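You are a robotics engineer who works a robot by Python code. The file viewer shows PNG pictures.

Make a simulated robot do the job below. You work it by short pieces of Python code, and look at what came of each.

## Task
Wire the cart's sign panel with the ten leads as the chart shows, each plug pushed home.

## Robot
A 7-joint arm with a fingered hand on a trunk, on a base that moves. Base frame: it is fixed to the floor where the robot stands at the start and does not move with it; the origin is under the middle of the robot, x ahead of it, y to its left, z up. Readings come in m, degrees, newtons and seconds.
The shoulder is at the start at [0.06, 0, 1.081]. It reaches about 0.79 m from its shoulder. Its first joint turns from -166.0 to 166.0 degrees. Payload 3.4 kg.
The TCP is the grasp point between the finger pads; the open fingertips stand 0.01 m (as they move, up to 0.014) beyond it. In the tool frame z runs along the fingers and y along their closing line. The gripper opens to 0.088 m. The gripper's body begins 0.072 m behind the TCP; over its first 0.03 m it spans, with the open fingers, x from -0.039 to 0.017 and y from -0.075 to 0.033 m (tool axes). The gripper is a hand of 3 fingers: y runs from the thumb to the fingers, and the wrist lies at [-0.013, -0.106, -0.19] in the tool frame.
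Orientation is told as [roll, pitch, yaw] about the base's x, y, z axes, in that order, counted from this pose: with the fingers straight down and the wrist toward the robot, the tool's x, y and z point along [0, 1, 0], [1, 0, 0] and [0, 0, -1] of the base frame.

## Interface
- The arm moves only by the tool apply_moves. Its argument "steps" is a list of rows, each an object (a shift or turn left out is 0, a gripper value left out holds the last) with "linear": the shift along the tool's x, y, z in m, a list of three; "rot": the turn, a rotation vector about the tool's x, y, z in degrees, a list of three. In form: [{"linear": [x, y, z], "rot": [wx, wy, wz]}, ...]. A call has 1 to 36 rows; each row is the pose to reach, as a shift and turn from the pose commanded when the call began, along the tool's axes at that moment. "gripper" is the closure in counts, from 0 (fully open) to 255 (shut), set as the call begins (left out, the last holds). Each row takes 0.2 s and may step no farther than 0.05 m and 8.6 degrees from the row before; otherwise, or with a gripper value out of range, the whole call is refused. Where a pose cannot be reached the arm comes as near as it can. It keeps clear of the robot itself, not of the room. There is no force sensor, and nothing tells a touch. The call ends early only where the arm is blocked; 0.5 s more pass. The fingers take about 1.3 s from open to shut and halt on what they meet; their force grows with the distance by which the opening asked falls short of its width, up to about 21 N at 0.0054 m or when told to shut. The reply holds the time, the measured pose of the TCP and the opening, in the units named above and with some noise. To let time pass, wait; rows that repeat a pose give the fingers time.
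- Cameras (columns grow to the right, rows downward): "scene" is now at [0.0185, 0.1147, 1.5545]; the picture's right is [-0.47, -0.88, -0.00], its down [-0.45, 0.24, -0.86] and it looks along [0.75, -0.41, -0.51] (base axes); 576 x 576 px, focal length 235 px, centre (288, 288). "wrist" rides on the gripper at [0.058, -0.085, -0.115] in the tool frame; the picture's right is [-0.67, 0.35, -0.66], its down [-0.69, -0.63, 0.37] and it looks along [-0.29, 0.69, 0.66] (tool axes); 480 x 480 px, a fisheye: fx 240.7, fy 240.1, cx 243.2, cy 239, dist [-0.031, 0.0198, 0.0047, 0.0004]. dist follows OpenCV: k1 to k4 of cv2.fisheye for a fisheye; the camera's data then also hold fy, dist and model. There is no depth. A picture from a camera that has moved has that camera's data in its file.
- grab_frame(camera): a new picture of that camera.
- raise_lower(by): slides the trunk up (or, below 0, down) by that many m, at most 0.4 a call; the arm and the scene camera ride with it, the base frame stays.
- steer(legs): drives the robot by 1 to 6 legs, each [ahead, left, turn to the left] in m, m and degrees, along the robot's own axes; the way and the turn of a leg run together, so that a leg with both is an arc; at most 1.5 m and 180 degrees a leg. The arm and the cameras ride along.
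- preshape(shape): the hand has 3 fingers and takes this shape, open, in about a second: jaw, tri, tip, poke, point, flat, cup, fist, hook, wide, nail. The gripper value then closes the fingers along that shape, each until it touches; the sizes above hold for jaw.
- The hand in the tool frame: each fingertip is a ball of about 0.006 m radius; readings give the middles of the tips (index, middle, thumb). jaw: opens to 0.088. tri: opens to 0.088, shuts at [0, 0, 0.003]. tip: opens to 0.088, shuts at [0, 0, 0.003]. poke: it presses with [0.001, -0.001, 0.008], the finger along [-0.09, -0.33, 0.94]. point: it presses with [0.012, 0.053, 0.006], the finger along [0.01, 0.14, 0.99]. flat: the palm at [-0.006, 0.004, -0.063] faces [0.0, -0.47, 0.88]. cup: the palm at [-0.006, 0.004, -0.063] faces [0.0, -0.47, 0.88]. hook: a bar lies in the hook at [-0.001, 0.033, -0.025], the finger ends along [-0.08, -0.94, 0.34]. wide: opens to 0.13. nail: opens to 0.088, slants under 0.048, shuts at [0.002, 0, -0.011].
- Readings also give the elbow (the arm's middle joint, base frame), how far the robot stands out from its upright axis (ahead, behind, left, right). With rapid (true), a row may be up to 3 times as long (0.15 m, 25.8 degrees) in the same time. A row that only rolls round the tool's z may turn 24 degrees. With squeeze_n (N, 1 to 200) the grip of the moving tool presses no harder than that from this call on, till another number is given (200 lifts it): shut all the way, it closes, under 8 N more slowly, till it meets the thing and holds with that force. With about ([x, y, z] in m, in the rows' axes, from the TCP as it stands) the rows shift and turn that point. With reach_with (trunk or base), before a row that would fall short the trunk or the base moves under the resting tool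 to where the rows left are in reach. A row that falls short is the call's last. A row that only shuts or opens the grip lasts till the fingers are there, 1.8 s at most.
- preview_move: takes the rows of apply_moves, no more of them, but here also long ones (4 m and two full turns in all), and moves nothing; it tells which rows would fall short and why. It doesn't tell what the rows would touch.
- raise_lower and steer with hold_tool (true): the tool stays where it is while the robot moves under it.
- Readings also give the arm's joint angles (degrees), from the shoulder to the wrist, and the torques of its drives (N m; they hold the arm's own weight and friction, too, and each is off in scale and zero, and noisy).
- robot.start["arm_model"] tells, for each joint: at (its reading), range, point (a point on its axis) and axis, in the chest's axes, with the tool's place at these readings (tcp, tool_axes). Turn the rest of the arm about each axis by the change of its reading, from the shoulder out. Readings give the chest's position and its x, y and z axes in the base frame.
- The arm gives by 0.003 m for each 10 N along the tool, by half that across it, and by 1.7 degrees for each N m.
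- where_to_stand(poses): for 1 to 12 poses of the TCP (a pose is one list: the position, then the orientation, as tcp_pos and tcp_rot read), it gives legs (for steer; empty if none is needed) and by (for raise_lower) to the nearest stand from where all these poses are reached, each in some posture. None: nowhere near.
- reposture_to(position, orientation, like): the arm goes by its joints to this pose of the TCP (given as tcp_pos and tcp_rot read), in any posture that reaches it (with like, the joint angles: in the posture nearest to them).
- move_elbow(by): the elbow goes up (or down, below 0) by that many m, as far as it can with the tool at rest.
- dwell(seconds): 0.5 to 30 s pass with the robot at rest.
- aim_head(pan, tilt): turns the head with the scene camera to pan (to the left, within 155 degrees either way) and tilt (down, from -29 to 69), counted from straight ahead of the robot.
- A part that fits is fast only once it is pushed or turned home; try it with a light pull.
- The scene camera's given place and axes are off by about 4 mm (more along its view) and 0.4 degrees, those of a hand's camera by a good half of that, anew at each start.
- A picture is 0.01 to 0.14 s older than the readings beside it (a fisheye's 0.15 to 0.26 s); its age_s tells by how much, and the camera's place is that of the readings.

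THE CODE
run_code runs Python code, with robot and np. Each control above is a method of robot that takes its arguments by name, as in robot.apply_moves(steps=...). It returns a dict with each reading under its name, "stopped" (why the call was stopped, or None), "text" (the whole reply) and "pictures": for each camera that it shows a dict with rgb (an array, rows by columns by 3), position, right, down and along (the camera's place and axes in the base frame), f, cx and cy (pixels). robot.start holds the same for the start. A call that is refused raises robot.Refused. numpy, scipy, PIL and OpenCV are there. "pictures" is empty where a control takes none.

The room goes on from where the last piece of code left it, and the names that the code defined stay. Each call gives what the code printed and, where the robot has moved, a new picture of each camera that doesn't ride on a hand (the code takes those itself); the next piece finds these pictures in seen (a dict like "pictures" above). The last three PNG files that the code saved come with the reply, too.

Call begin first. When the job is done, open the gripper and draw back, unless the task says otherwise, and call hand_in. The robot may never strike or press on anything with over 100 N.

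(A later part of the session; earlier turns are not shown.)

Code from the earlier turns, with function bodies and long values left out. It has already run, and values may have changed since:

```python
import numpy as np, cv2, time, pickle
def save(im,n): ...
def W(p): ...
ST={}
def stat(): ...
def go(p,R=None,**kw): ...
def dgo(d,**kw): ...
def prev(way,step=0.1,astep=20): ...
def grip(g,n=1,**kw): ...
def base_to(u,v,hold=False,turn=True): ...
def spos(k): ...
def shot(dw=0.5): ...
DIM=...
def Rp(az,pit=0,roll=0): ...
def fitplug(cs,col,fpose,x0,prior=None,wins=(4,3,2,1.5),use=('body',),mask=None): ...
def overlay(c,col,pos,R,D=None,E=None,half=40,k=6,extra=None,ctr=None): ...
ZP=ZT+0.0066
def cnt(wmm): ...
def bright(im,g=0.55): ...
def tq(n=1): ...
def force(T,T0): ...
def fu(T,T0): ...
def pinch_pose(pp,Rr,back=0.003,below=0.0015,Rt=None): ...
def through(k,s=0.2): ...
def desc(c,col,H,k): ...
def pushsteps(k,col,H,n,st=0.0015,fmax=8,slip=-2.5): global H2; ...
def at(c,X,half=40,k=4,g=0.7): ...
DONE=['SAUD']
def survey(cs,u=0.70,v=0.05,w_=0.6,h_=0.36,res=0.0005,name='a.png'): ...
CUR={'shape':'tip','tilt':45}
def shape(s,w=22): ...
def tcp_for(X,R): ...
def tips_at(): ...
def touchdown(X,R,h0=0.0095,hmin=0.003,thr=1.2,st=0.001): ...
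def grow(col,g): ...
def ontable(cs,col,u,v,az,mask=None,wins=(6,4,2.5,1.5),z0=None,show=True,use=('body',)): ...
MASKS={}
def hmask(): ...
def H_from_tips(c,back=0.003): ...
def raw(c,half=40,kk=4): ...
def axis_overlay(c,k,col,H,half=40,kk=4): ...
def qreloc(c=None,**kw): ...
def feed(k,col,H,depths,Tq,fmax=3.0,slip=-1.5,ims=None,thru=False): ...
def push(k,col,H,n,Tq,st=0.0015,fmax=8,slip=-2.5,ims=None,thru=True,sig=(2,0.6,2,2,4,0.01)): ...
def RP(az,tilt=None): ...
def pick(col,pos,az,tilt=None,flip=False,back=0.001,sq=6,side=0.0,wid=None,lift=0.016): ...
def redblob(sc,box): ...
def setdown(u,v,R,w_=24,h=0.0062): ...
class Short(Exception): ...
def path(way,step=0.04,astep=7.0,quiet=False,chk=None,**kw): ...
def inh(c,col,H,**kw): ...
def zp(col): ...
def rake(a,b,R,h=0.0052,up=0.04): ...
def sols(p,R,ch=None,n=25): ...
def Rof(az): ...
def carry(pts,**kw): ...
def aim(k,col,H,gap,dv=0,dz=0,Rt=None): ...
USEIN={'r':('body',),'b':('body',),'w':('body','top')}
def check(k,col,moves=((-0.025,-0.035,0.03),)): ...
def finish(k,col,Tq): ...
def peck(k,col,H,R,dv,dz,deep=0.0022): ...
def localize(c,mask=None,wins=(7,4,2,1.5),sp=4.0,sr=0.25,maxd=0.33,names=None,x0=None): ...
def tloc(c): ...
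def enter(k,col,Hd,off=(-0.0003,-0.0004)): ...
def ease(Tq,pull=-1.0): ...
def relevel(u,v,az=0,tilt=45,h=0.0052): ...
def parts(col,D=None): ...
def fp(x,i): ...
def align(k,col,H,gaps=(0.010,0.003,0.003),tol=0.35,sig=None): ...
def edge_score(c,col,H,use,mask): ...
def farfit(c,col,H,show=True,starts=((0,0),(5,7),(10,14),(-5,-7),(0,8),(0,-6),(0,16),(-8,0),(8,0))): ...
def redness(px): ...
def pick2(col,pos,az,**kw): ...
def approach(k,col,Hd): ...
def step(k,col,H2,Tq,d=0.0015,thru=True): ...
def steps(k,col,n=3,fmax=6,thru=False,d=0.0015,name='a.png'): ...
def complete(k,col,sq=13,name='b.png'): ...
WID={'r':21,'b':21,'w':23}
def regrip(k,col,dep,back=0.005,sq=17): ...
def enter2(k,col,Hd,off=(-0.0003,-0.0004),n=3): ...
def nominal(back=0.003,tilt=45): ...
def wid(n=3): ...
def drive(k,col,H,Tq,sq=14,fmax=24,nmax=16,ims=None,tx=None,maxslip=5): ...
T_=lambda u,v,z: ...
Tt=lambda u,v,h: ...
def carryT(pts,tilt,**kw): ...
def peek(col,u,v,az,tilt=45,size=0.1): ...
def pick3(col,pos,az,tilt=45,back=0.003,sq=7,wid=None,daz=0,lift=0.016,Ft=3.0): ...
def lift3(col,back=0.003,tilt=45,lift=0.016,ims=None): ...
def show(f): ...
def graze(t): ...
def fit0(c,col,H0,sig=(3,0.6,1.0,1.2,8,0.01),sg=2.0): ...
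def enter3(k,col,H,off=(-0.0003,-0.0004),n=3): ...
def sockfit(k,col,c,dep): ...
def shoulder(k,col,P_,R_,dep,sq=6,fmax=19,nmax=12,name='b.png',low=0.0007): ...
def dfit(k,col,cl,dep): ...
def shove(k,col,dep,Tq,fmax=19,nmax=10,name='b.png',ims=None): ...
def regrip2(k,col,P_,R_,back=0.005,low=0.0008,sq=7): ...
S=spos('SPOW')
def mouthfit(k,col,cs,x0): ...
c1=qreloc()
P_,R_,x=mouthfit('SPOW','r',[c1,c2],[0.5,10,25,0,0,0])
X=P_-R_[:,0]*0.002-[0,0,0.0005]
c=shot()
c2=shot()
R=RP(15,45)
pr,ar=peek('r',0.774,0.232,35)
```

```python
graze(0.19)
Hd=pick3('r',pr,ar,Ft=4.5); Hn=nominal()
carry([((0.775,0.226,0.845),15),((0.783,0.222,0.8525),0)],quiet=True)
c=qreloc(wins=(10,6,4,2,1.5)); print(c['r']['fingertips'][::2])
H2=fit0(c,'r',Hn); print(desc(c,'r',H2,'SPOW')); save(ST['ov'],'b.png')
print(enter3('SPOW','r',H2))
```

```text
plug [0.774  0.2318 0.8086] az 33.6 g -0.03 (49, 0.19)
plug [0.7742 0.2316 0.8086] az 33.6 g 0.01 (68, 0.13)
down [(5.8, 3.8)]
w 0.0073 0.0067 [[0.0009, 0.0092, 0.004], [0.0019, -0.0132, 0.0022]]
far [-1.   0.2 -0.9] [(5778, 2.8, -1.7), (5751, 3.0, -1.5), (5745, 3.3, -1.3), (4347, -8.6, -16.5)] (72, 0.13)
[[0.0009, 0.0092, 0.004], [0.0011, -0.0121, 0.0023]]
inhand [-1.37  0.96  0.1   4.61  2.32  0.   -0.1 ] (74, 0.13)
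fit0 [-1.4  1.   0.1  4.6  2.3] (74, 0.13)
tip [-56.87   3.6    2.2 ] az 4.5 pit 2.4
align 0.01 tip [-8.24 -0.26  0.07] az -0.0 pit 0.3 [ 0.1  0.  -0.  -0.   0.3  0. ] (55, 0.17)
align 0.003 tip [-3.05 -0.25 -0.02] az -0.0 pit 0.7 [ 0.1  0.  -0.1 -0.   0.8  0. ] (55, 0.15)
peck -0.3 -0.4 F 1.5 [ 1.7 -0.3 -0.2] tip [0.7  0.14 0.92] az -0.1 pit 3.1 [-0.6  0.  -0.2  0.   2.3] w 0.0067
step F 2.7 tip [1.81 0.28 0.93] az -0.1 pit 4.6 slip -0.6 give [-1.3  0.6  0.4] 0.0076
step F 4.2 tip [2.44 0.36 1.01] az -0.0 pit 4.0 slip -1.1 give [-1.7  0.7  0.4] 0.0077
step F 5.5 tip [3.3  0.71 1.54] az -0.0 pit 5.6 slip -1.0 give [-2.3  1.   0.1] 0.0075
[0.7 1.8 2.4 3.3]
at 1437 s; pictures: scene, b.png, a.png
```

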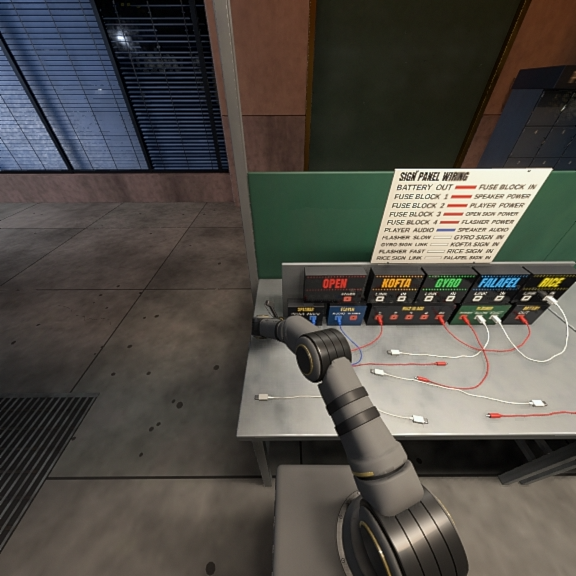

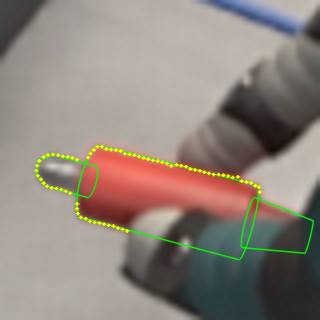

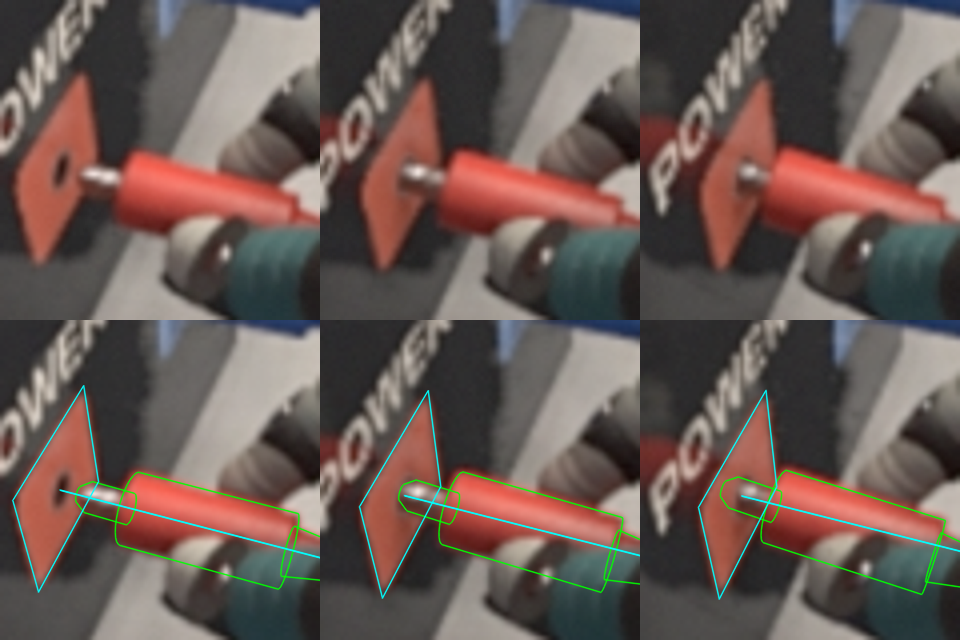

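```python
def sockfit(k,col,c,dep):
    S=spos(k); pl=DIM[col]['pl']
    fp=lambda x,i:(S+np.array([0.001,0,0])+Rp(x[1],x[2])[:,0]*((x[0]-1)/1000-pl-0.014),Rp(x[1],x[2]),grow(col,x[3]))
    x,Es,q=fitplug([c],col,fp,np.array([dep,0,0,0.]),prior=lambda y:np.array([0.1*(y[0]-dep),0.8*y[1],0.15*y[2],y[3]/0.1]),wins=(5,3,2),mask=MASKS[(CUR['shape'],'open')],use=USEIN[col])
    ST['ov']=overlay(dict(c,rgb=bright(c['rgb'],0.7)),col,*fp(x,0),E=Es[0],k=4)
    print('sockfit depth %.1f az %.1f pit %.1f'%tuple(x[:3]),q); return fp(x,0)[0],fp(x,0)[1],x
def regrip2(k,col,P_,R_,back=0.005,low=0.0003,sq=7,tilt=45):
    R=RP(0,tilt); X=P_-R_[:,0]*back-[0,0.0003,low]
    go(tcp_for(X+[-0.012,0,0.004],R),R,quiet=True,step=0.01,astep=4); qreloc(); go(tcp_for(X,R),R,quiet=True,step=0.006); c=qreloc(); go(tcp_for(X,R),R,quiet=True)
    Tq=tq(2); H=(R.T@(P_-ST['cp']),R.T@R_); ST['E']=dict(H=H,H2=H,Tq=Tq); ST['tx']=None; im0=raw(c)
    grip(255,squeeze_n=sq,n=2); c=shot(); cl=tloc(c)
    H2=inh(cl,col,H,extra=through(k),sig=(2,1,2,2,4,2 if col=='w' else 0.01),use=USEIN[col],show=False); ST['E']['H2']=H2
    print('regrip',force(tq(),Tq).round(1),cl['r']['fingertips'][::2],cl['r']['gripper_width'],desc(cl,col,H2,k),ST['x'][:5].round(1))
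    return np.hstack([im0,raw(cl),axis_overlay(cl,k,col,H2)])
def tonail(k,col,dep=3.5,tilt=37):
    ease(ST['E']['Tq'],pull=1.5); grip(cnt(WID[col])); S=spos(k); R=RP(0,45)
    go(tcp_for(S+[-0.045,0,0.008],R),R,quiet=True,step=0.008,astep=3); c=qreloc()
    P_,R_,x=sockfit(k,col,c,dep); im=ST['ov']
    if x[0]<2.3 or abs(x[2])>8: save(im,'a.png'); raise Exception('plug not seated enough')
    go(tcp_for(S+[-0.06,0,0.04],R),R,quiet=True,step=0.02); shape('nail',23)
    im2=regrip2(k,col,P_,R_,tilt=tilt); save(np.hstack([im,im2]),'a.png')
graze(0.15)
steps('SPOW','r',n=1,name=None)
tonail('SPOW','r')
```

```text
step F 7.1 tip [3.63 1.06 2.03] az -0.0 pit 5.5 slip -1.6 give [-2.9  1.4  0.5] 0.0075
ease [5.1, 2.7, 1.4]
sockfit depth 3.9 az -0.0 pit 1.1 (65, 0.17)
regrip [ 0.5  0.7 -0.1] [[0.0023, 0.0088, -0.0113], [0.0019, -0.0124, -0.0122]] 0.0083 tip [ 3.93 -0.55  0.19] az -3.3 pit 2.9 [-0.   1.4 -0.4 -3.3  1.7]
at 1455 s; pictures: scene, a.png
```

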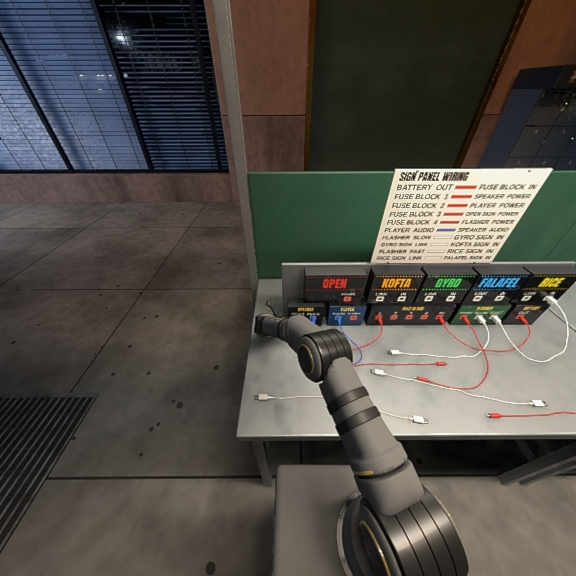

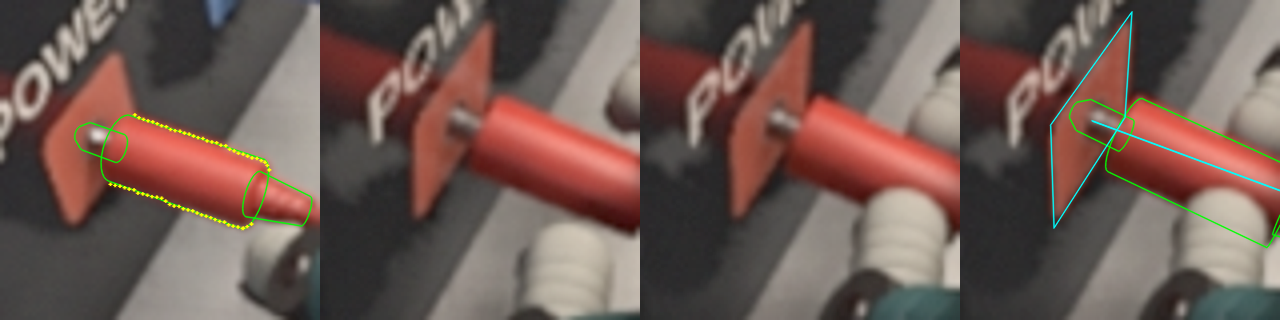

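```python
def straighten(k,col,pre=0.0015):
    E=ST['E']; c=shot(); cl=tloc(c); H2=inh(cl,col,E['H2'],extra=through(k),sig=(2,1,2,2,4,2 if col=='w' else 0.01),use=USEIN[col],show=False)
    ax=ST['cR']@H2[1][:,0]; d=np.clip(ax[1:]*0.022,-0.0015,0.0015); print('straighten',(d*1000).round(1)); E['H2']=H2
    dgo([pre,d[0],d[1]*0.6],quiet=True)
straighten('SPOW','r')
ok=complete('SPOW','r',sq=15); print(ok)
```

```text
straighten [-1.3  1. ]
drive start F -0.2 tip [ 3.69 -0.44  0.16] az -2.6 pit 2.1 w 0.0082 0.006
depth,F,slip,give,w [(4.0, 3.7, -0.3, -1.2, 6.6), (4.1, 7.7, -1.1, -2.4, 6.7), (4.7, 9.2, -2.3, -2.6, 6.9), (5.3, 12.5, -2.7, -3.5, 7.3), (8.0, 10.6, -2.7, -2.7, 7.4), (8.1, 10.4, -2.9, -3.5, 7.4), (8.9, 9.9, -2.7, -4.0, 7.4), (9.5, 12.2, -2.9, -4.5, 7.4)] tip [9.51 0.78 1.31] az 6.0 pit 8.3
step F 14.8 tip [10.02  0.94  1.5 ] az 6.7 pit 8.8 slip -5.5 give [-4.6 -0.1  0.4] 0.0075
ease [11.8, 5.7, 3.0, 2.6, 1.3, 0.6, -2.6]
CHECK SPOW front beyond face mm -0.91 az -1.7 pit -1.0 g -0.00 (76, 0.19)
True
at 1475 s; pictures: scene, b.png
```

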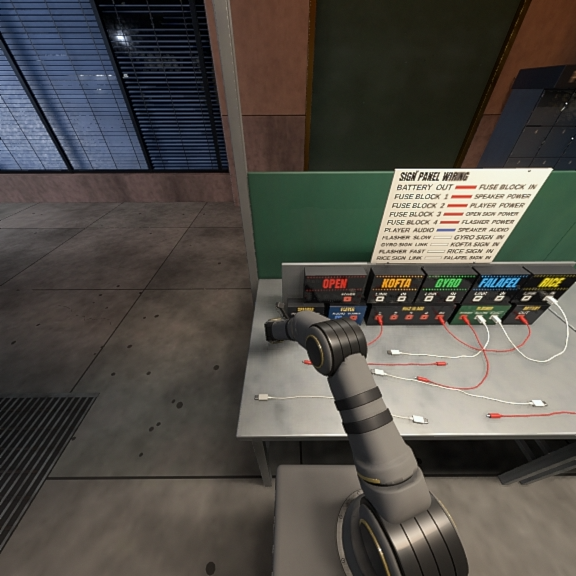

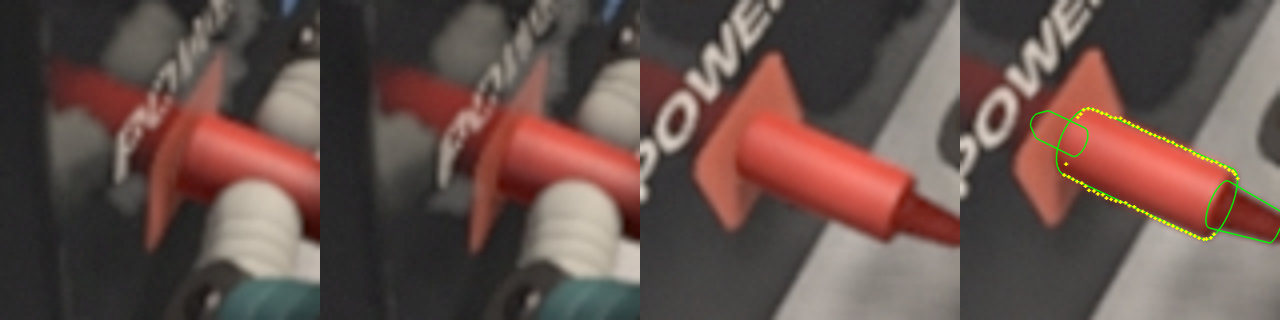

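```python
def measure(k,col,views=((-0.045,-0.035,0.035),(-0.03,-0.06,0.045),(-0.075,0.0,0.035)),name=None):
    S=spos(k); R=RP(0,45); V=[]
    for dp in views:
        go(tcp_for(S+dp,R),R,quiet=True,step=0.025); qreloc(); V.append(qreloc())
    hl=DIM[col]['L']/2
    fp=lambda x,i:(S+np.array([x[0]/1000,0,0])-Rp(x[1],x[2])[:,0]*hl,Rp(x[1],x[2]),grow(col,x[3]))
    pr_=lambda y:np.array([0.01*y[0],0.1*y[1],0.1*y[2],y[3]/0.2]); mk=MASKS[(CUR['shape'],'open')]
    ST['onplate']=False
    each=[round(float(fitplug([v],col,fp,np.zeros(4),prior=pr_,wins=(5,3,2),mask=mk,use=USEIN[col])[0][0]),2) for v in V]
    x,Es,q=fitplug(V,col,fp,np.zeros(4),prior=pr_,wins=(5,3,2),mask=mk,use=USEIN[col])
    print('MEASURE',k,'front beyond face %.2f az %.1f pit %.1f g %.2f'%tuple(x),q,each)
    im=np.hstack([at(c,S-[0.01,0,0]) for c in V])
    if name: save(im,name)
    return im
graze(0.19)
go(tcp_for(spos('SPOW')+[-0.06,-0.02,0.045],RP(0)),RP(0),quiet=True); shape('tip',21)
im=measure('SPOW','r',name='a.png')
graze(0.3)
```

```text
MEASURE SPOW front beyond face -0.53 az -0.4 pit 2.1 g 0.11 (150, 0.18) [-0.73, -0.62, -0.63]
at 1485 s; pictures: scene, a.png
```

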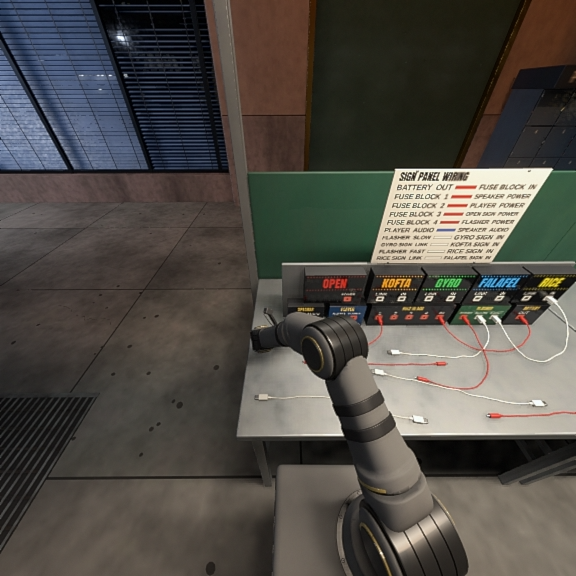

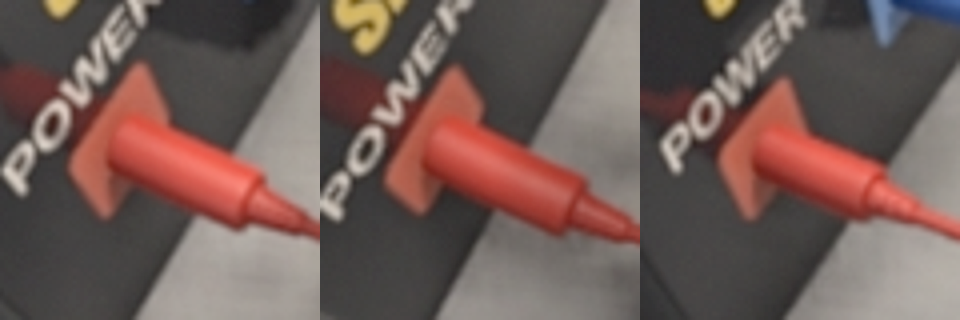

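```python
go((0.72,0.15,0.96),RP(0),quiet=True)
base_to(0.2,-0.22)
go((0.72,-0.12,0.95),RP(0),quiet=True); c=qreloc(wins=(14,10,6,4,2,1.5)); print(ST['lx'].round(1),ST['lq'][1]); c=qreloc()
survey([c],0.72,-0.16,0.36,0.30,0.0005,name='b.png')
im1=measure('FB1','r'); go((0.78,-0.2,0.92),RP(0),quiet=True); im2=measure('FBIN','r'); save(np.vstack([im1,im2]),'a.png')
```

```text
base [ 0.1973 -0.2229 -0.3   ]
[ 0.2  0.1 -0.1  0.2  0.3 -0.5 -0.1] 0.1
MEASURE FB1 front beyond face -0.51 az -1.6 pit -1.7 g -0.02 (138, 0.21) [-0.26, -0.35, -0.48]
MEASURE FBIN front beyond face -0.87 az -1.4 pit -0.2 g -0.04 (145, 0.17) [-0.81, -0.63, -2.49]
at 1506 s; pictures: scene, b.png, a.png
```

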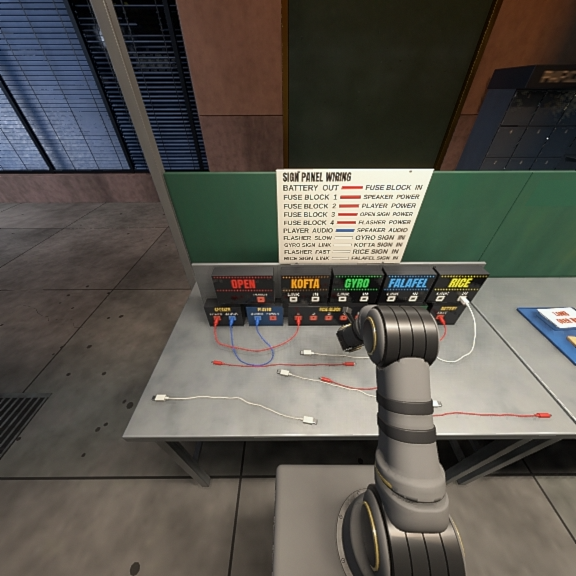

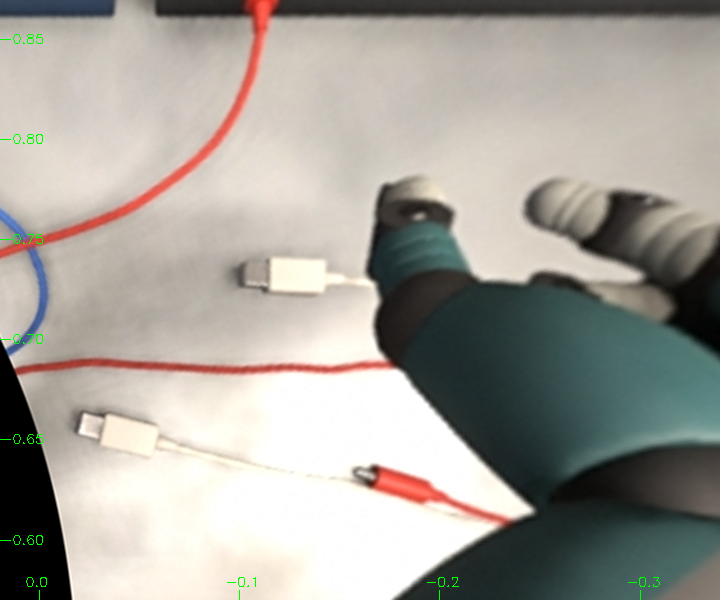

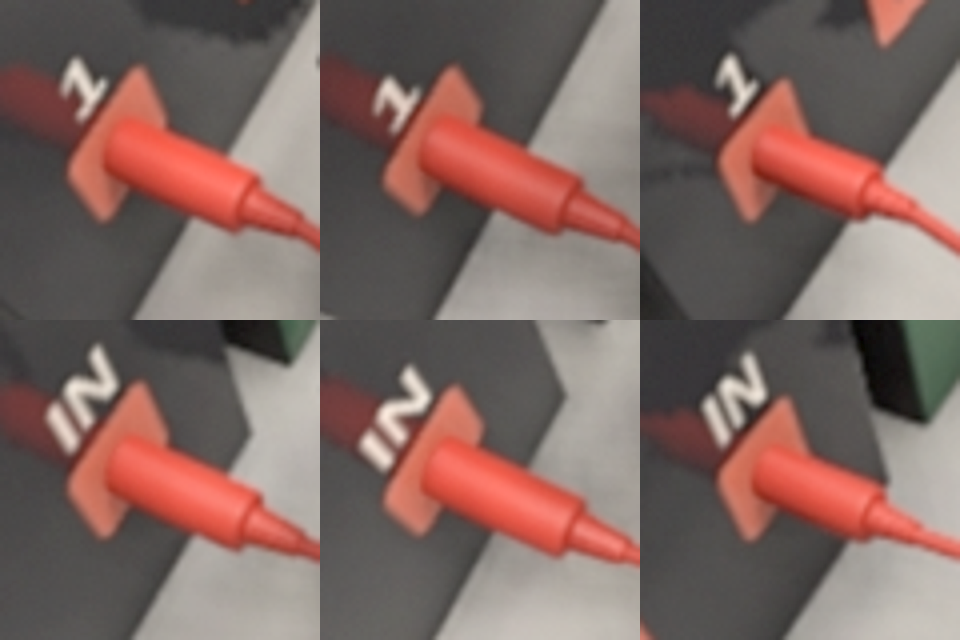

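```python
def repush(k,col,sq=12,F0=9.5,tilt=45):
    S=spos(k); P_=S-[0.0143,0,0]; im=regrip2(k,col,P_,np.eye(3),back=0.006,sq=7,tilt=tilt); E=ST['E']
    dgo([0.002,0,0],quiet=True); grip(255,squeeze_n=sq,n=2); L=[]
    for i in range(6):
        dgo([0.0013,0,0],quiet=True); F=fu(tq(),E['Tq']); L.append(round(float(F),1))
        if F>F0 or ST['r']['gripper_width']<0.004: break
    print('repush',L); ease(E['Tq'],pull=3.5); grip(cnt(WID[col])); dgo([-0.012,0,0.02],quiet=True,step=0.012)
repush('FBIN','r')
im3=measure('FBIN','r'); save(np.vstack([im2,im3]),'a.png')
```

```text
regrip [ 0.6 -0.5 -0.3] [[0.0007, 0.0094, 0.0027], [-0.0005, -0.0105, 0.0032]] 0.0087 tip [ 9.51 -0.31  0.22] az -0.6 pit 1.1 [ 0.4 -0.  -0.3 -0.6  1.1]
repush [4.8, 5.6, 7.9, 8.8, 10.0]
ease [8.3, 6.3, 5.9, 3.3]
MEASURE FBIN front beyond face -0.75 az 0.9 pit -1.2 g -0.06 (142, 0.23) [-0.57, -0.58, -2.04]
at 1527 s; pictures: scene, a.png
```

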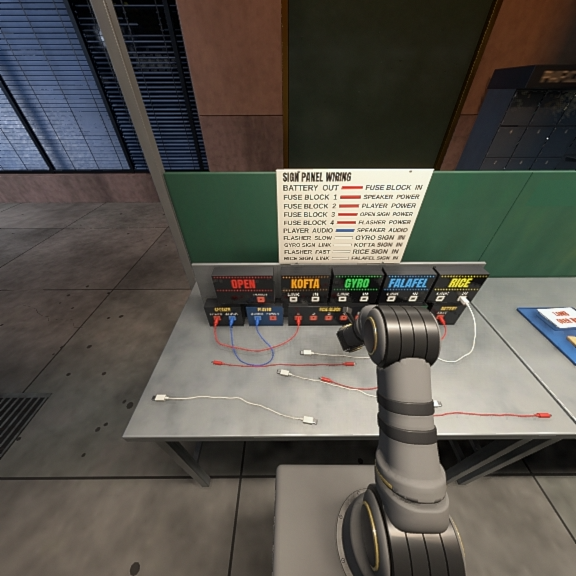

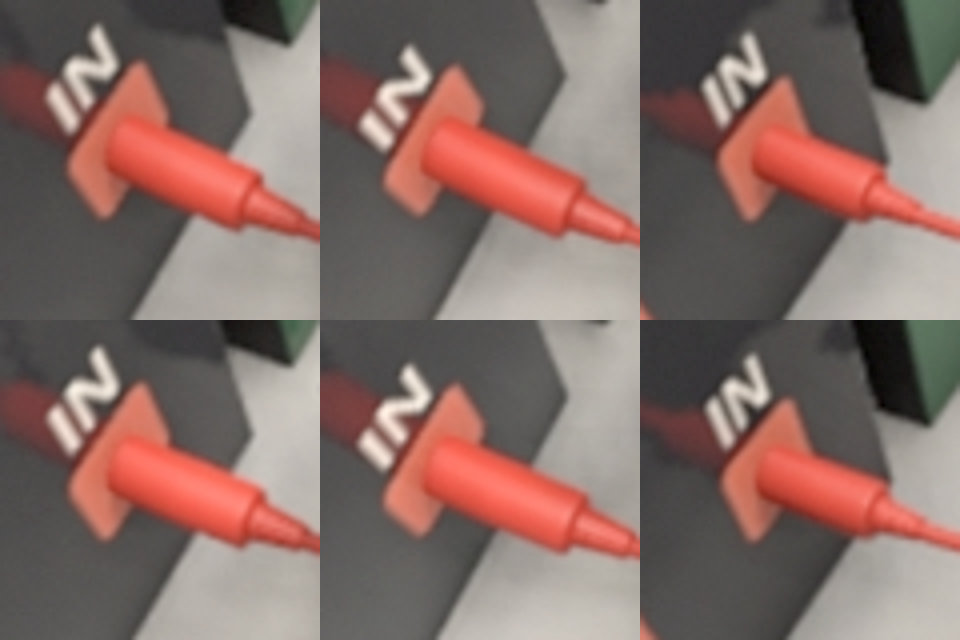

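```python
go((0.75,-0.25,0.92),RP(20),quiet=True); grip(cnt(23))
pr,ar=peek('w',0.732,-0.129,88)
Hd=pick3('w',pr,ar,tilt=47,Ft=3.5); stat()
```

```text
plug [ 0.7315 -0.1271  0.8078] az 86.5 g 0.34 (139, 0.16)
plug [ 0.7319 -0.1268  0.8078] az 87.1 g 0.10 (86, 0.16)
plug [ 0.731  -0.1269  0.8078] az 86.9 g 0.24 (120, 0.23)
down [(5.8, 2.8)]
w 0.0144 0.0152 [[0.0008, 0.0129, 0.0029], [0.0012, -0.0129, 0.0019]]
far [-0.   0.4 -0.3] [(17488, 1.2, 0.2), (17451, 1.3, 0.4), (17445, 1.4, 0.5), (17400, 1.5, 0.7)] (132, 0.18)
t 1543.3 p [ 0.7306 -0.1345  0.8242] err mm [-0.5339 -2.2023 -0.8739] aerr [ 0.4 -0.3  0. ] w 0.0152 q [29.5, 52.9, 22.1, 110.2, -68.1, -34.3, 71.5]
at 1543 s; pictures: scene, a.png
```

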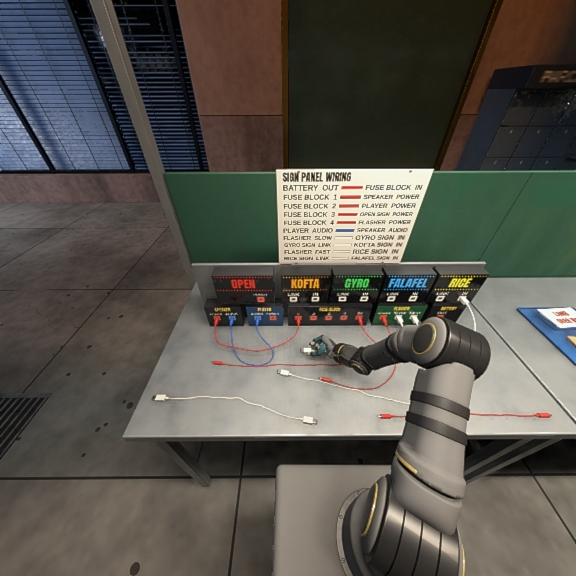

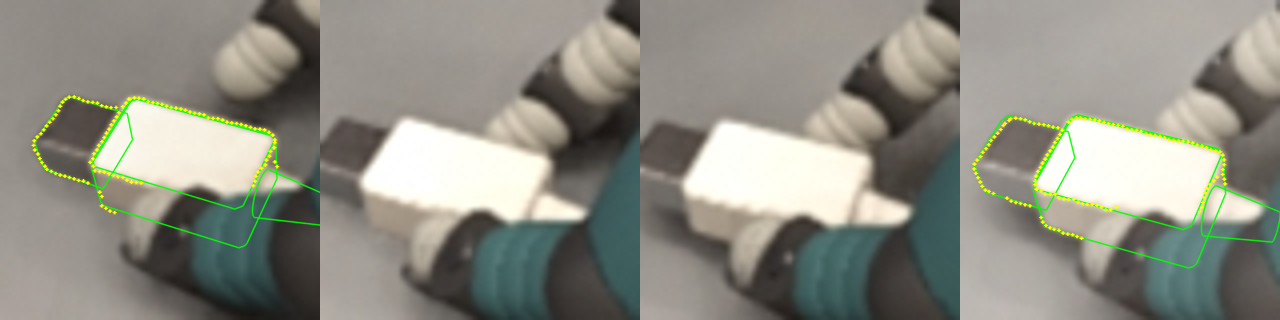

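```python
grip(255,squeeze_n=11)
carry([((0.73,-0.17,0.85),75),((0.725,-0.24,0.89),45),((0.73,-0.31,0.93),12),((0.745,-0.338,0.9515),0)],quiet=True); stat()
c=qreloc(wins=(10,6,4,2,1.5)); print(ST['lx'].round(1),ST['lq'][1],c['r']['fingertips'][::2])
H=farfit(c,'w',Hd,starts=((0,0),(0,8),(0,16),(0,25))); print(desc(c,'w',H,'GIN'))
save(np.hstack([c['rgb'],np.vstack([ST['ov'],np.zeros((160,320,3),np.uint8)])]),'a.png')
```

```text
t 1548.3 p [ 0.7447 -0.3428  0.9513] err mm [ 2.1244 -4.3253 -1.4739] aerr [ 0.2 -0.2  0.4] w 0.0148 q [7.6, 22.8, 5.8, 122.7, 70.0, -39.8, 19.6]
[ 1.4 -2.6 -1.3  0.3  0.3 -0.1 -0.1] 0.11 [[0.0, 0.0116, 0.0028], [0.002, -0.0126, 0.0023]]
far [ 0.5 -0.   1.3] [(17768, -4.1, 7.7), (17757, -4.0, 8.0), (17757, -4.0, 8.0), (17614, -4.7, 6.6)] (135, 0.16)
tip [-88.28  -3.88   3.79] az -2.6 pit 7.9
at 1549 s; pictures: scene, a.png
```

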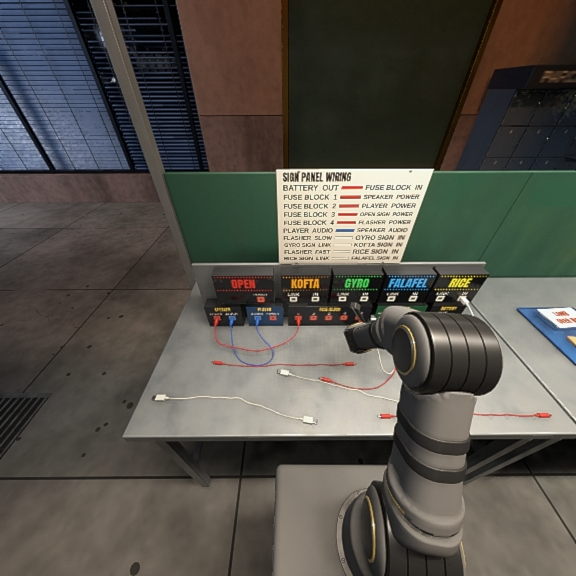

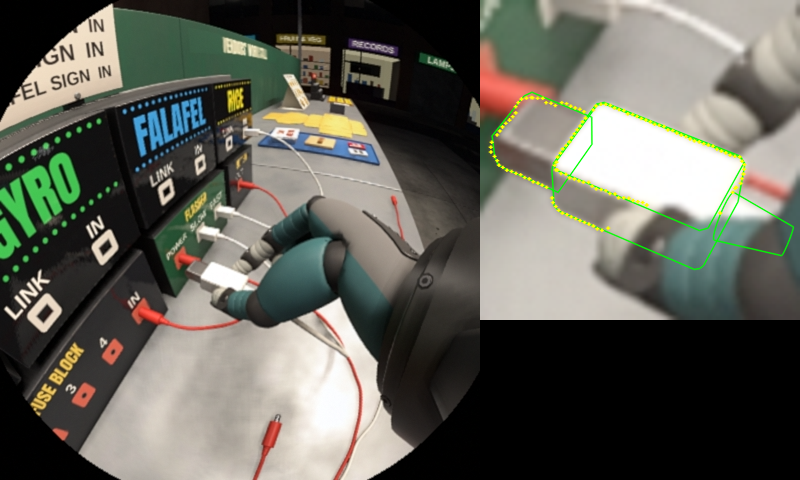

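```python
print(enter3('GIN','w',H))
```

```text
align 0.01 tip [-11.26  -0.01   0.41] az -0.1 pit 1.5 [-0.  -0.  -0.6 -0.2  1.4 -0.4] (130, 0.16)
align 0.003 tip [-2.28  0.67  0.86] az 1.1 pit 2.7 [ 0.1  0.  -0.4  1.   2.7 -0.3] (138, 0.16)
align 0.003 tip [-3.41 -0.72 -0.73] az -0.5 pit 0.8 [-0.1 -0.  -0.5 -0.6  0.8 -0.4] (134, 0.23)
peck -0.3 -0.4 F 0.9 [ 1.1 -0.1 -0.5] tip [2.07 0.25 0.76] az 1.8 pit 2.6 [-0.  -0.  -0.3  2.2  1.8] w 0.0132
step F 2.0 tip [2.78 0.51 1.15] az 1.7 pit 2.9 slip -0.6 give [-0.3 -0.2  0.6] 0.0139
step F 3.6 tip [3.68 0.39 1.03] az 2.3 pit 3.1 slip -0.6 give [-0.8 -0.6  0.5] 0.0139
[2.1 2.8 3.7]
at 1560 s; pictures: scene, a.png
```

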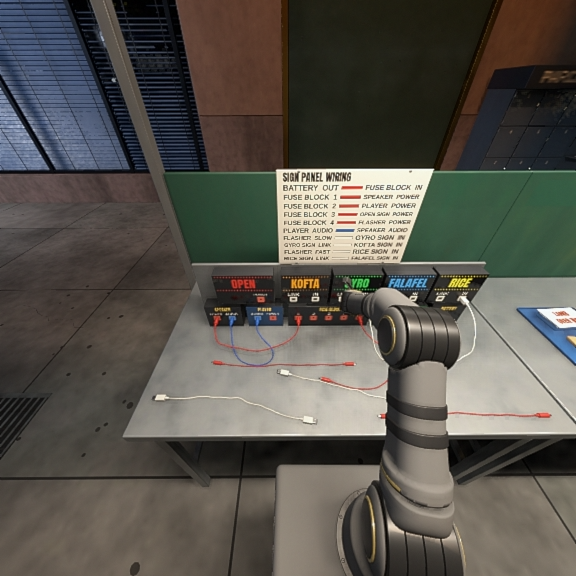

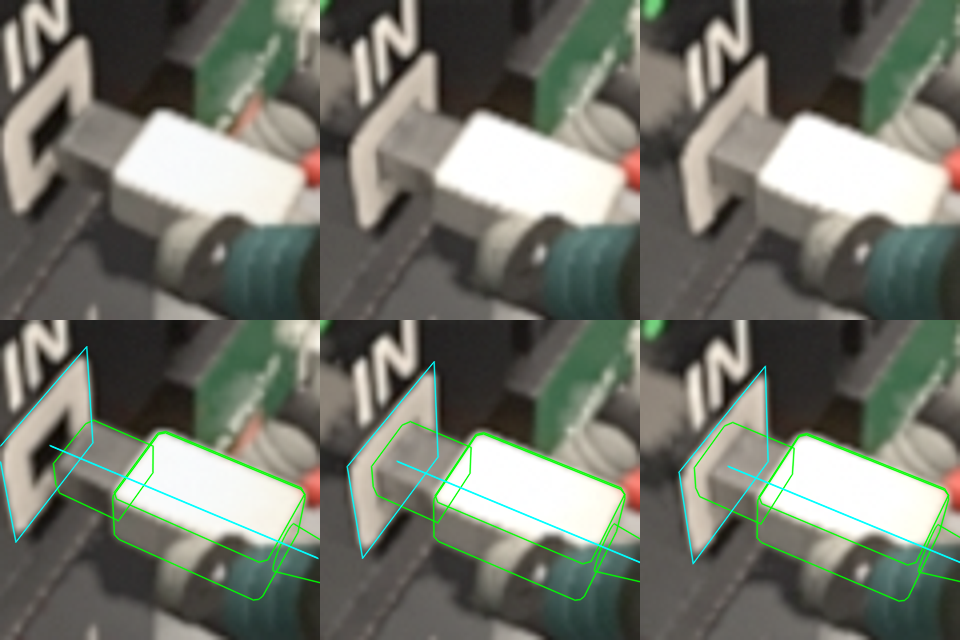

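```python
graze(0.19)
steps('GIN','w',n=1,name=None)
print(complete('GIN','w',sq=17)); graze(0.3)
```

```text
step F 3.2 tip [4.02 0.65 1.46] az 2.3 pit 4.3 slip -0.8 give [-1.8 -0.2  0.2] 0.0139
drive start F 1.2 tip [6.06 0.03 0.32] az 0.8 pit 3.2 w 0.0139 0.0134
depth,F,slip,give,w [(6.8, 2.1, -0.1, -1.5, 13.3), (7.5, 4.6, -0.9, -2.0, 13.3), (8.1, 7.0, -1.1, -3.1, 13.3), (8.8, 9.7, -1.5, -4.1, 13.3), (11.7, 8.5, -1.3, -3.4, 13.3), (13.0, 8.8, -1.4, -3.1, 13.3), (13.2, 10.2, -1.7, -3.8, 13.4)] tip [13.2  -0.24  0.3 ] az 0.8 pit 1.4
step F 10.5 tip [13.22 -0.57  0.29] az 0.6 pit 1.3 slip -2.2 give [-4.9 -0.2  1.5] 0.0134
ease [11.0, 8.8, 7.1, 4.4, 2.0, 1.1, -2.0]
CHECK GIN front beyond face mm -0.02 az 1.0 pit 1.5 g 0.10 (136, 0.18)
True
at 1579 s; pictures: scene, b.png
```

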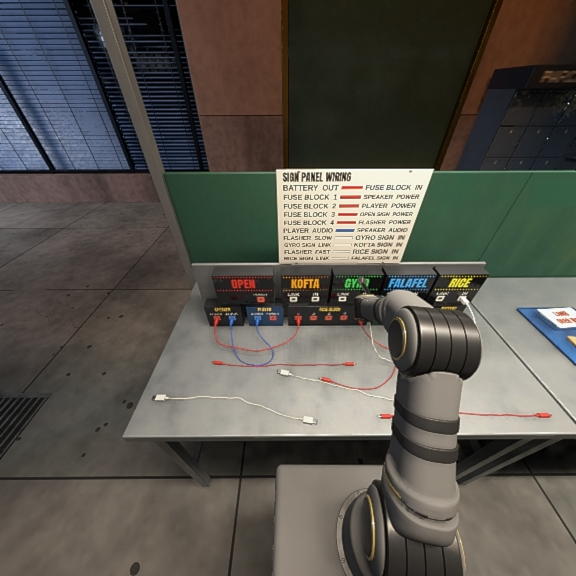

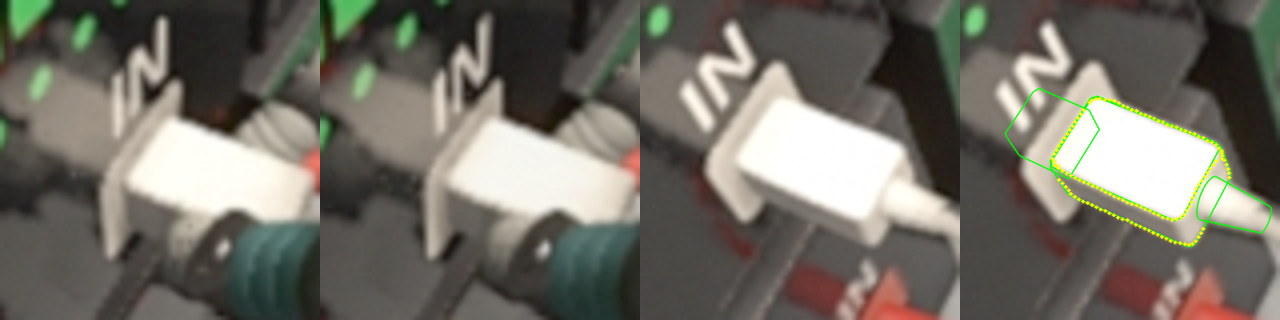

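```python
go((0.76,-0.30,1.02),RP(0),quiet=True); go((0.70,-0.20,0.97),RP(-20),quiet=True); grip(cnt(21)); qreloc(); stat()
R=RP(-93)
way=[(tcp_for((0.68,-0.22,0.90),RP(-60)),RP(-60)),(tcp_for((0.683,-0.23,0.852),R),R),(tcp_for((0.683,-0.267,ZP-0.004),R),R),(tcp_for((0.72,-0.22,0.85),RP(-50)),RP(-50)),(tcp_for((0.78,-0.158,0.85),RP(0)),RP(0))]
print(prev(way))
path(way[:1],quiet=True)
pr,ar=peek('r',0.683,-0.27,-93); stat(); print(ST['r']['elbow']); save(np.hstack([ST['pc']['rgb'],np.vstack([ST['peek'],np.zeros((160,320,3),np.uint8)])]),'a.png')
```

```text
t 1582.7 p [ 0.7008 -0.1997  0.9686] err mm [ 0.1288 -0.1912 -0.617 ] aerr [-0.3 -0.4  0.4] w 0.0213 q [-12.4, 27.9, 17.0, 111.5, 108.4, -74.6, 16.4]
every row is in reach
fingertips at the last pose, as now bent (base frame): [[0.674, -0.429, 0.85], [0.646, -0.398, 0.874], [0.685, -0.397, 0.849]]
weak localisation None none
plug [ 0.6867 -0.2709  0.8086] az -91.9 g 0.08 (74, 0.19)
t 1586.7 p [ 0.6854 -0.2275  0.8527] err mm [ 0.6254  0.2146 -0.6561] aerr [ 0.1 -0.4  0.6] w 0.0213 q [-11.3, 80.6, 7.5, 36.3, 149.4, -115.5, 33.9]
[0.4298, -0.3314, 1.0837]
at 1587 s; pictures: scene, a.png
```

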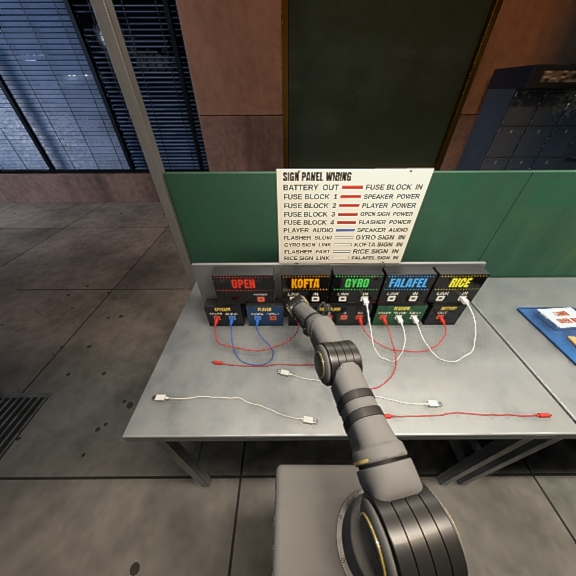

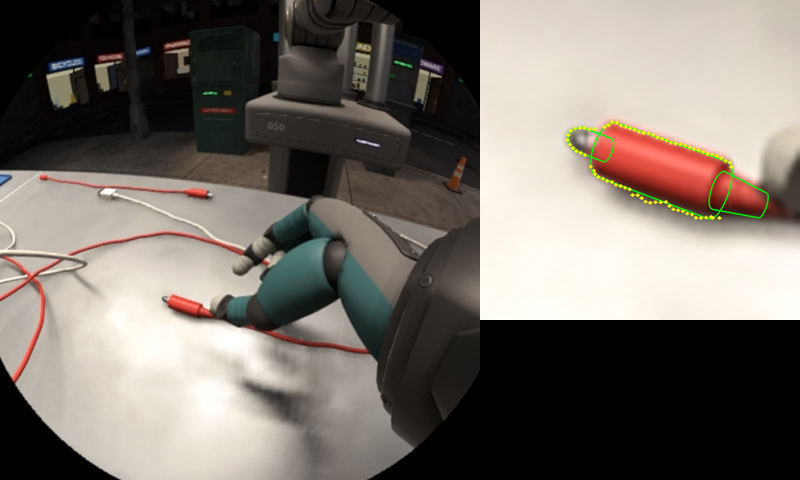

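```python
Hd=pick3('r',pr,ar,Ft=4.0); stat(); Hn=nominal()
```

```text
weak localisation None none
plug [ 0.6875 -0.2702  0.8086] az -91.3 g -0.19 (40, 0.1)
plug [ 0.6875 -0.2707  0.8086] az -90.6 g -0.08 (70, 0.15)
down [(5.8, 1.6), (4.6, 4.7)]
w 0.0055 0.0069 [[0.0003, 0.0108, 0.0037], [0.0013, -0.0114, 0.0032]]
far [-0.3  0.  -1.2] [(8861, 2.2, 1.0), (8852, 1.9, 0.6), (8797, 2.1, 0.7), (8704, 1.5, -0.1)] (72, 0.14)
t 1599.0 p [ 0.688  -0.2661  0.8241] err mm [ 0.9506 -0.7377  0.1317] aerr [-0.2 -0.4  0.5] w 0.0069 q [-8.0, 82.0, 7.0, 39.4, 145.8, -109.5, 31.2]
at 1599 s; pictures: scene, a.png
```

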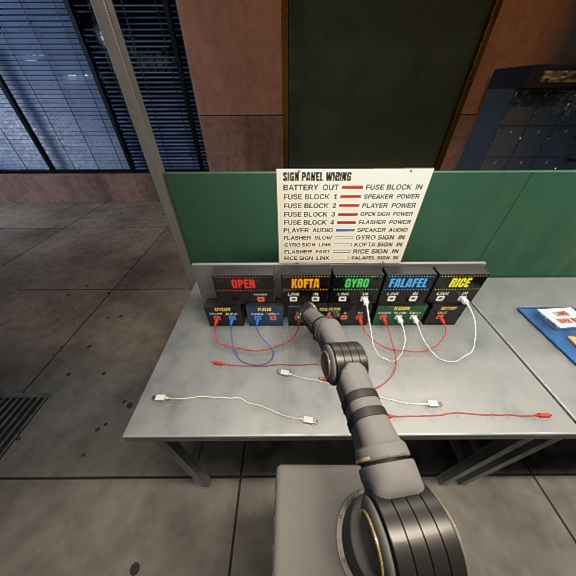

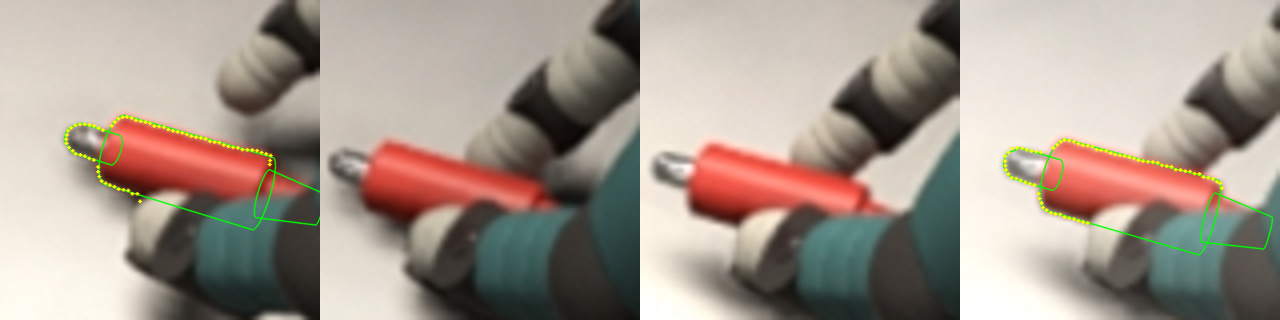

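```python
def front(k,col,Hn):
    c=qreloc(wins=(10,6,4,2,1.5)); print(ST['lx'].round(1),c['r']['fingertips'][::2])
    H2=fit0(c,col,Hn); print(desc(c,col,H2,k)); im=ST['ov']
    H3=farfit(c,col,Hn,starts=((0,0),(5,7),(-5,-7),(0,10))); print(desc(c,col,H3,k)); save(np.hstack([im,ST['ov']]),'b.png')
    return H2
carry([((0.695,-0.255,0.842),-70),((0.73,-0.21,0.855),-30),((0.77,-0.165,0.855),-3),((0.783,-0.158,0.8525),0)],quiet=True); stat()
H2=front('FB2','r',Hn)
print(enter3('FB2','r',H2))
```

```text
t 1604.2 p [ 0.7791 -0.1564  0.8546] err mm [-1.5184  2.0442  0.7439] aerr [-0.1 -0.4  0.6] w 0.0029 q [-21.9, 49.4, 3.2, 99.0, 92.0, -54.4, 19.4]
[ 0.4  0.8  1.9  0.1  0.   0.2 -0.1] [[0.0012, 0.011, 0.0038], [0.0002, -0.0107, 0.0032]]
inhand [-0.12  1.16 -0.17  0.24  1.16  0.   -0.08] (74, 0.15)
fit0 [-0.1  1.2 -0.2  0.2  1.2] (74, 0.15)
tip [-54.58   1.94   2.63] az 0.5 pit 1.1
far [ 0.3  0.3 -1.4] [(8178, 1.5, 2.9), (8148, 1.6, 3.1), (8136, 1.5, 2.9), (6982, -4.1, -4.8)] (74, 0.14)
tip [-54.2    1.58   2.12] az 1.7 pit 2.8
align 0.01 tip [-9.1  -0.44 -0.01] az 0.0 pit 1.8 [ 0.1  0.   0.  -0.   1.5 -0. ] (55, 0.11)
align 0.003 tip [-4.15  0.2   0.59] az -0.0 pit 1.9 [ 0.1  0.   0.1 -0.   2.1 -0. ] (55, 0.16)
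align 0.003 tip [-2.35 -0.19 -0.39] az 0.0 pit 1.8 [ 0.1 -0.   0.  -0.   2.  -0. ] (55, 0.19)
peck -0.3 -0.4 F 1.0 [ 1.4 -0.3 -0.4] tip [ 0.66 -0.84 -0.5 ] az 0.0 pit 2.6 [-0.8 -0.  -0.7 -0.   0.8] w 0.0035
step F 2.6 tip [1.87 0.11 0.67] az 0.0 pit 4.2 slip -0.9 give [-0.9  0.4  0.1] 0.0052
step F 3.9 tip [ 3.26 -0.24  0.29] az 0.0 pit 4.1 slip -0.7 give [-1.3  0.1  0.5] 0.0053
step F 5.1 tip [ 3.97 -0.44  0.03] az 0.0 pit 3.4 slip -1.1 give [-1.7 -0.1  0.4] 0.0053
[0.7 1.9 3.3 4. ]
at 1616 s; pictures: scene, b.png, a.png
```

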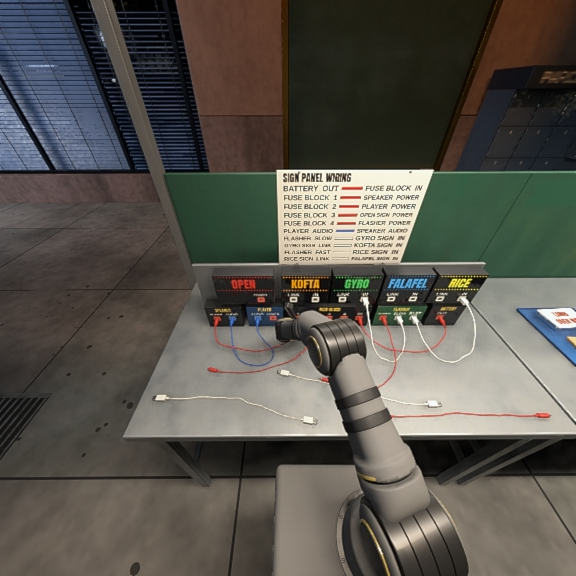

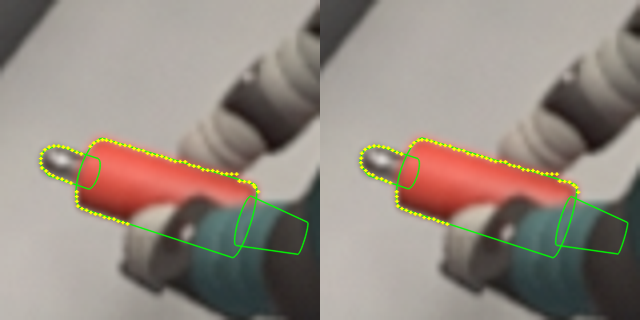

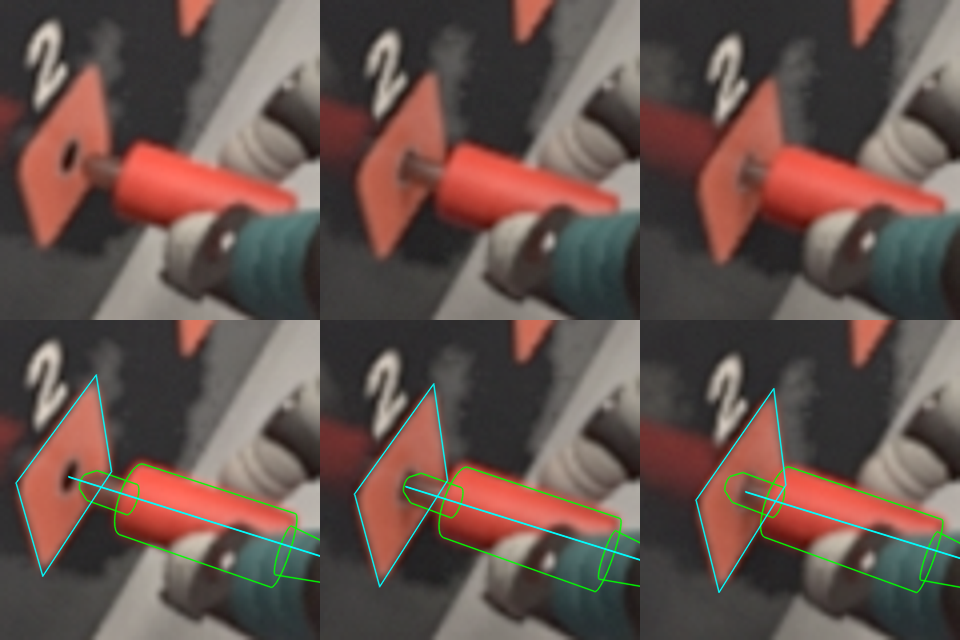

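```python
def finish(k,col,Tq):
    ease(Tq,pull=0.3); grip(cnt(23 if CUR['shape']=='nail' else WID[col])); ST['onplate']=False; im=check(k,col); DONE.append(k); return im
def nailhome(k,col,dep=3.8,sq=15):
    graze(0.15)
    try:
        tonail(k,col,dep); straighten(k,col); ok=complete(k,col,sq=sq)
        if ok:
            go(tcp_for(spos(k)+[-0.06,-0.0,0.05],RP(0)),RP(0),quiet=True); shape('tip',21)
    finally: graze(0.3)
    return ok
print(nailhome('FB2','r'))
```

```text
ease [2.8, 1.9, 0.5]
sockfit depth 4.0 az -0.1 pit 4.2 (58, 0.24)
regrip [ 1.2  0.9 -0. ] [[0.0031, 0.0089, -0.0098], [0.0019, -0.0118, -0.0124]] 0.0079 tip [ 3.31  0.01 -0.87] az -0.3 pit 3.2 [-0.8  0.8 -0.3 -0.2 -0.8]
straighten [-1.5  1.5]
drive start F 2.1 tip [ 3.7  -0.34  0.2 ] az -3.0 pit 2.7 w 0.0081 0.0059
depth,F,slip,give,w [(3.7, 5.2, -0.3, -2.1, 5.9), (3.8, 8.2, -0.3, -3.9, 6.0), (4.1, 12.5, -1.1, -4.7, 6.3), (4.6, 14.7, -2.1, -5.2, 6.4), (5.1, 15.3, -3.4, -5.3, 6.7), (5.5, 15.1, -5.0, -5.4, 6.7), (5.9, 15.0, -6.7, -5.3, 6.4)] tip [ 5.89 -0.47  0.7 ] az 0.3 pit 7.9
NOT DONE
False
at 1642 s; pictures: scene, a.png, b.png
```

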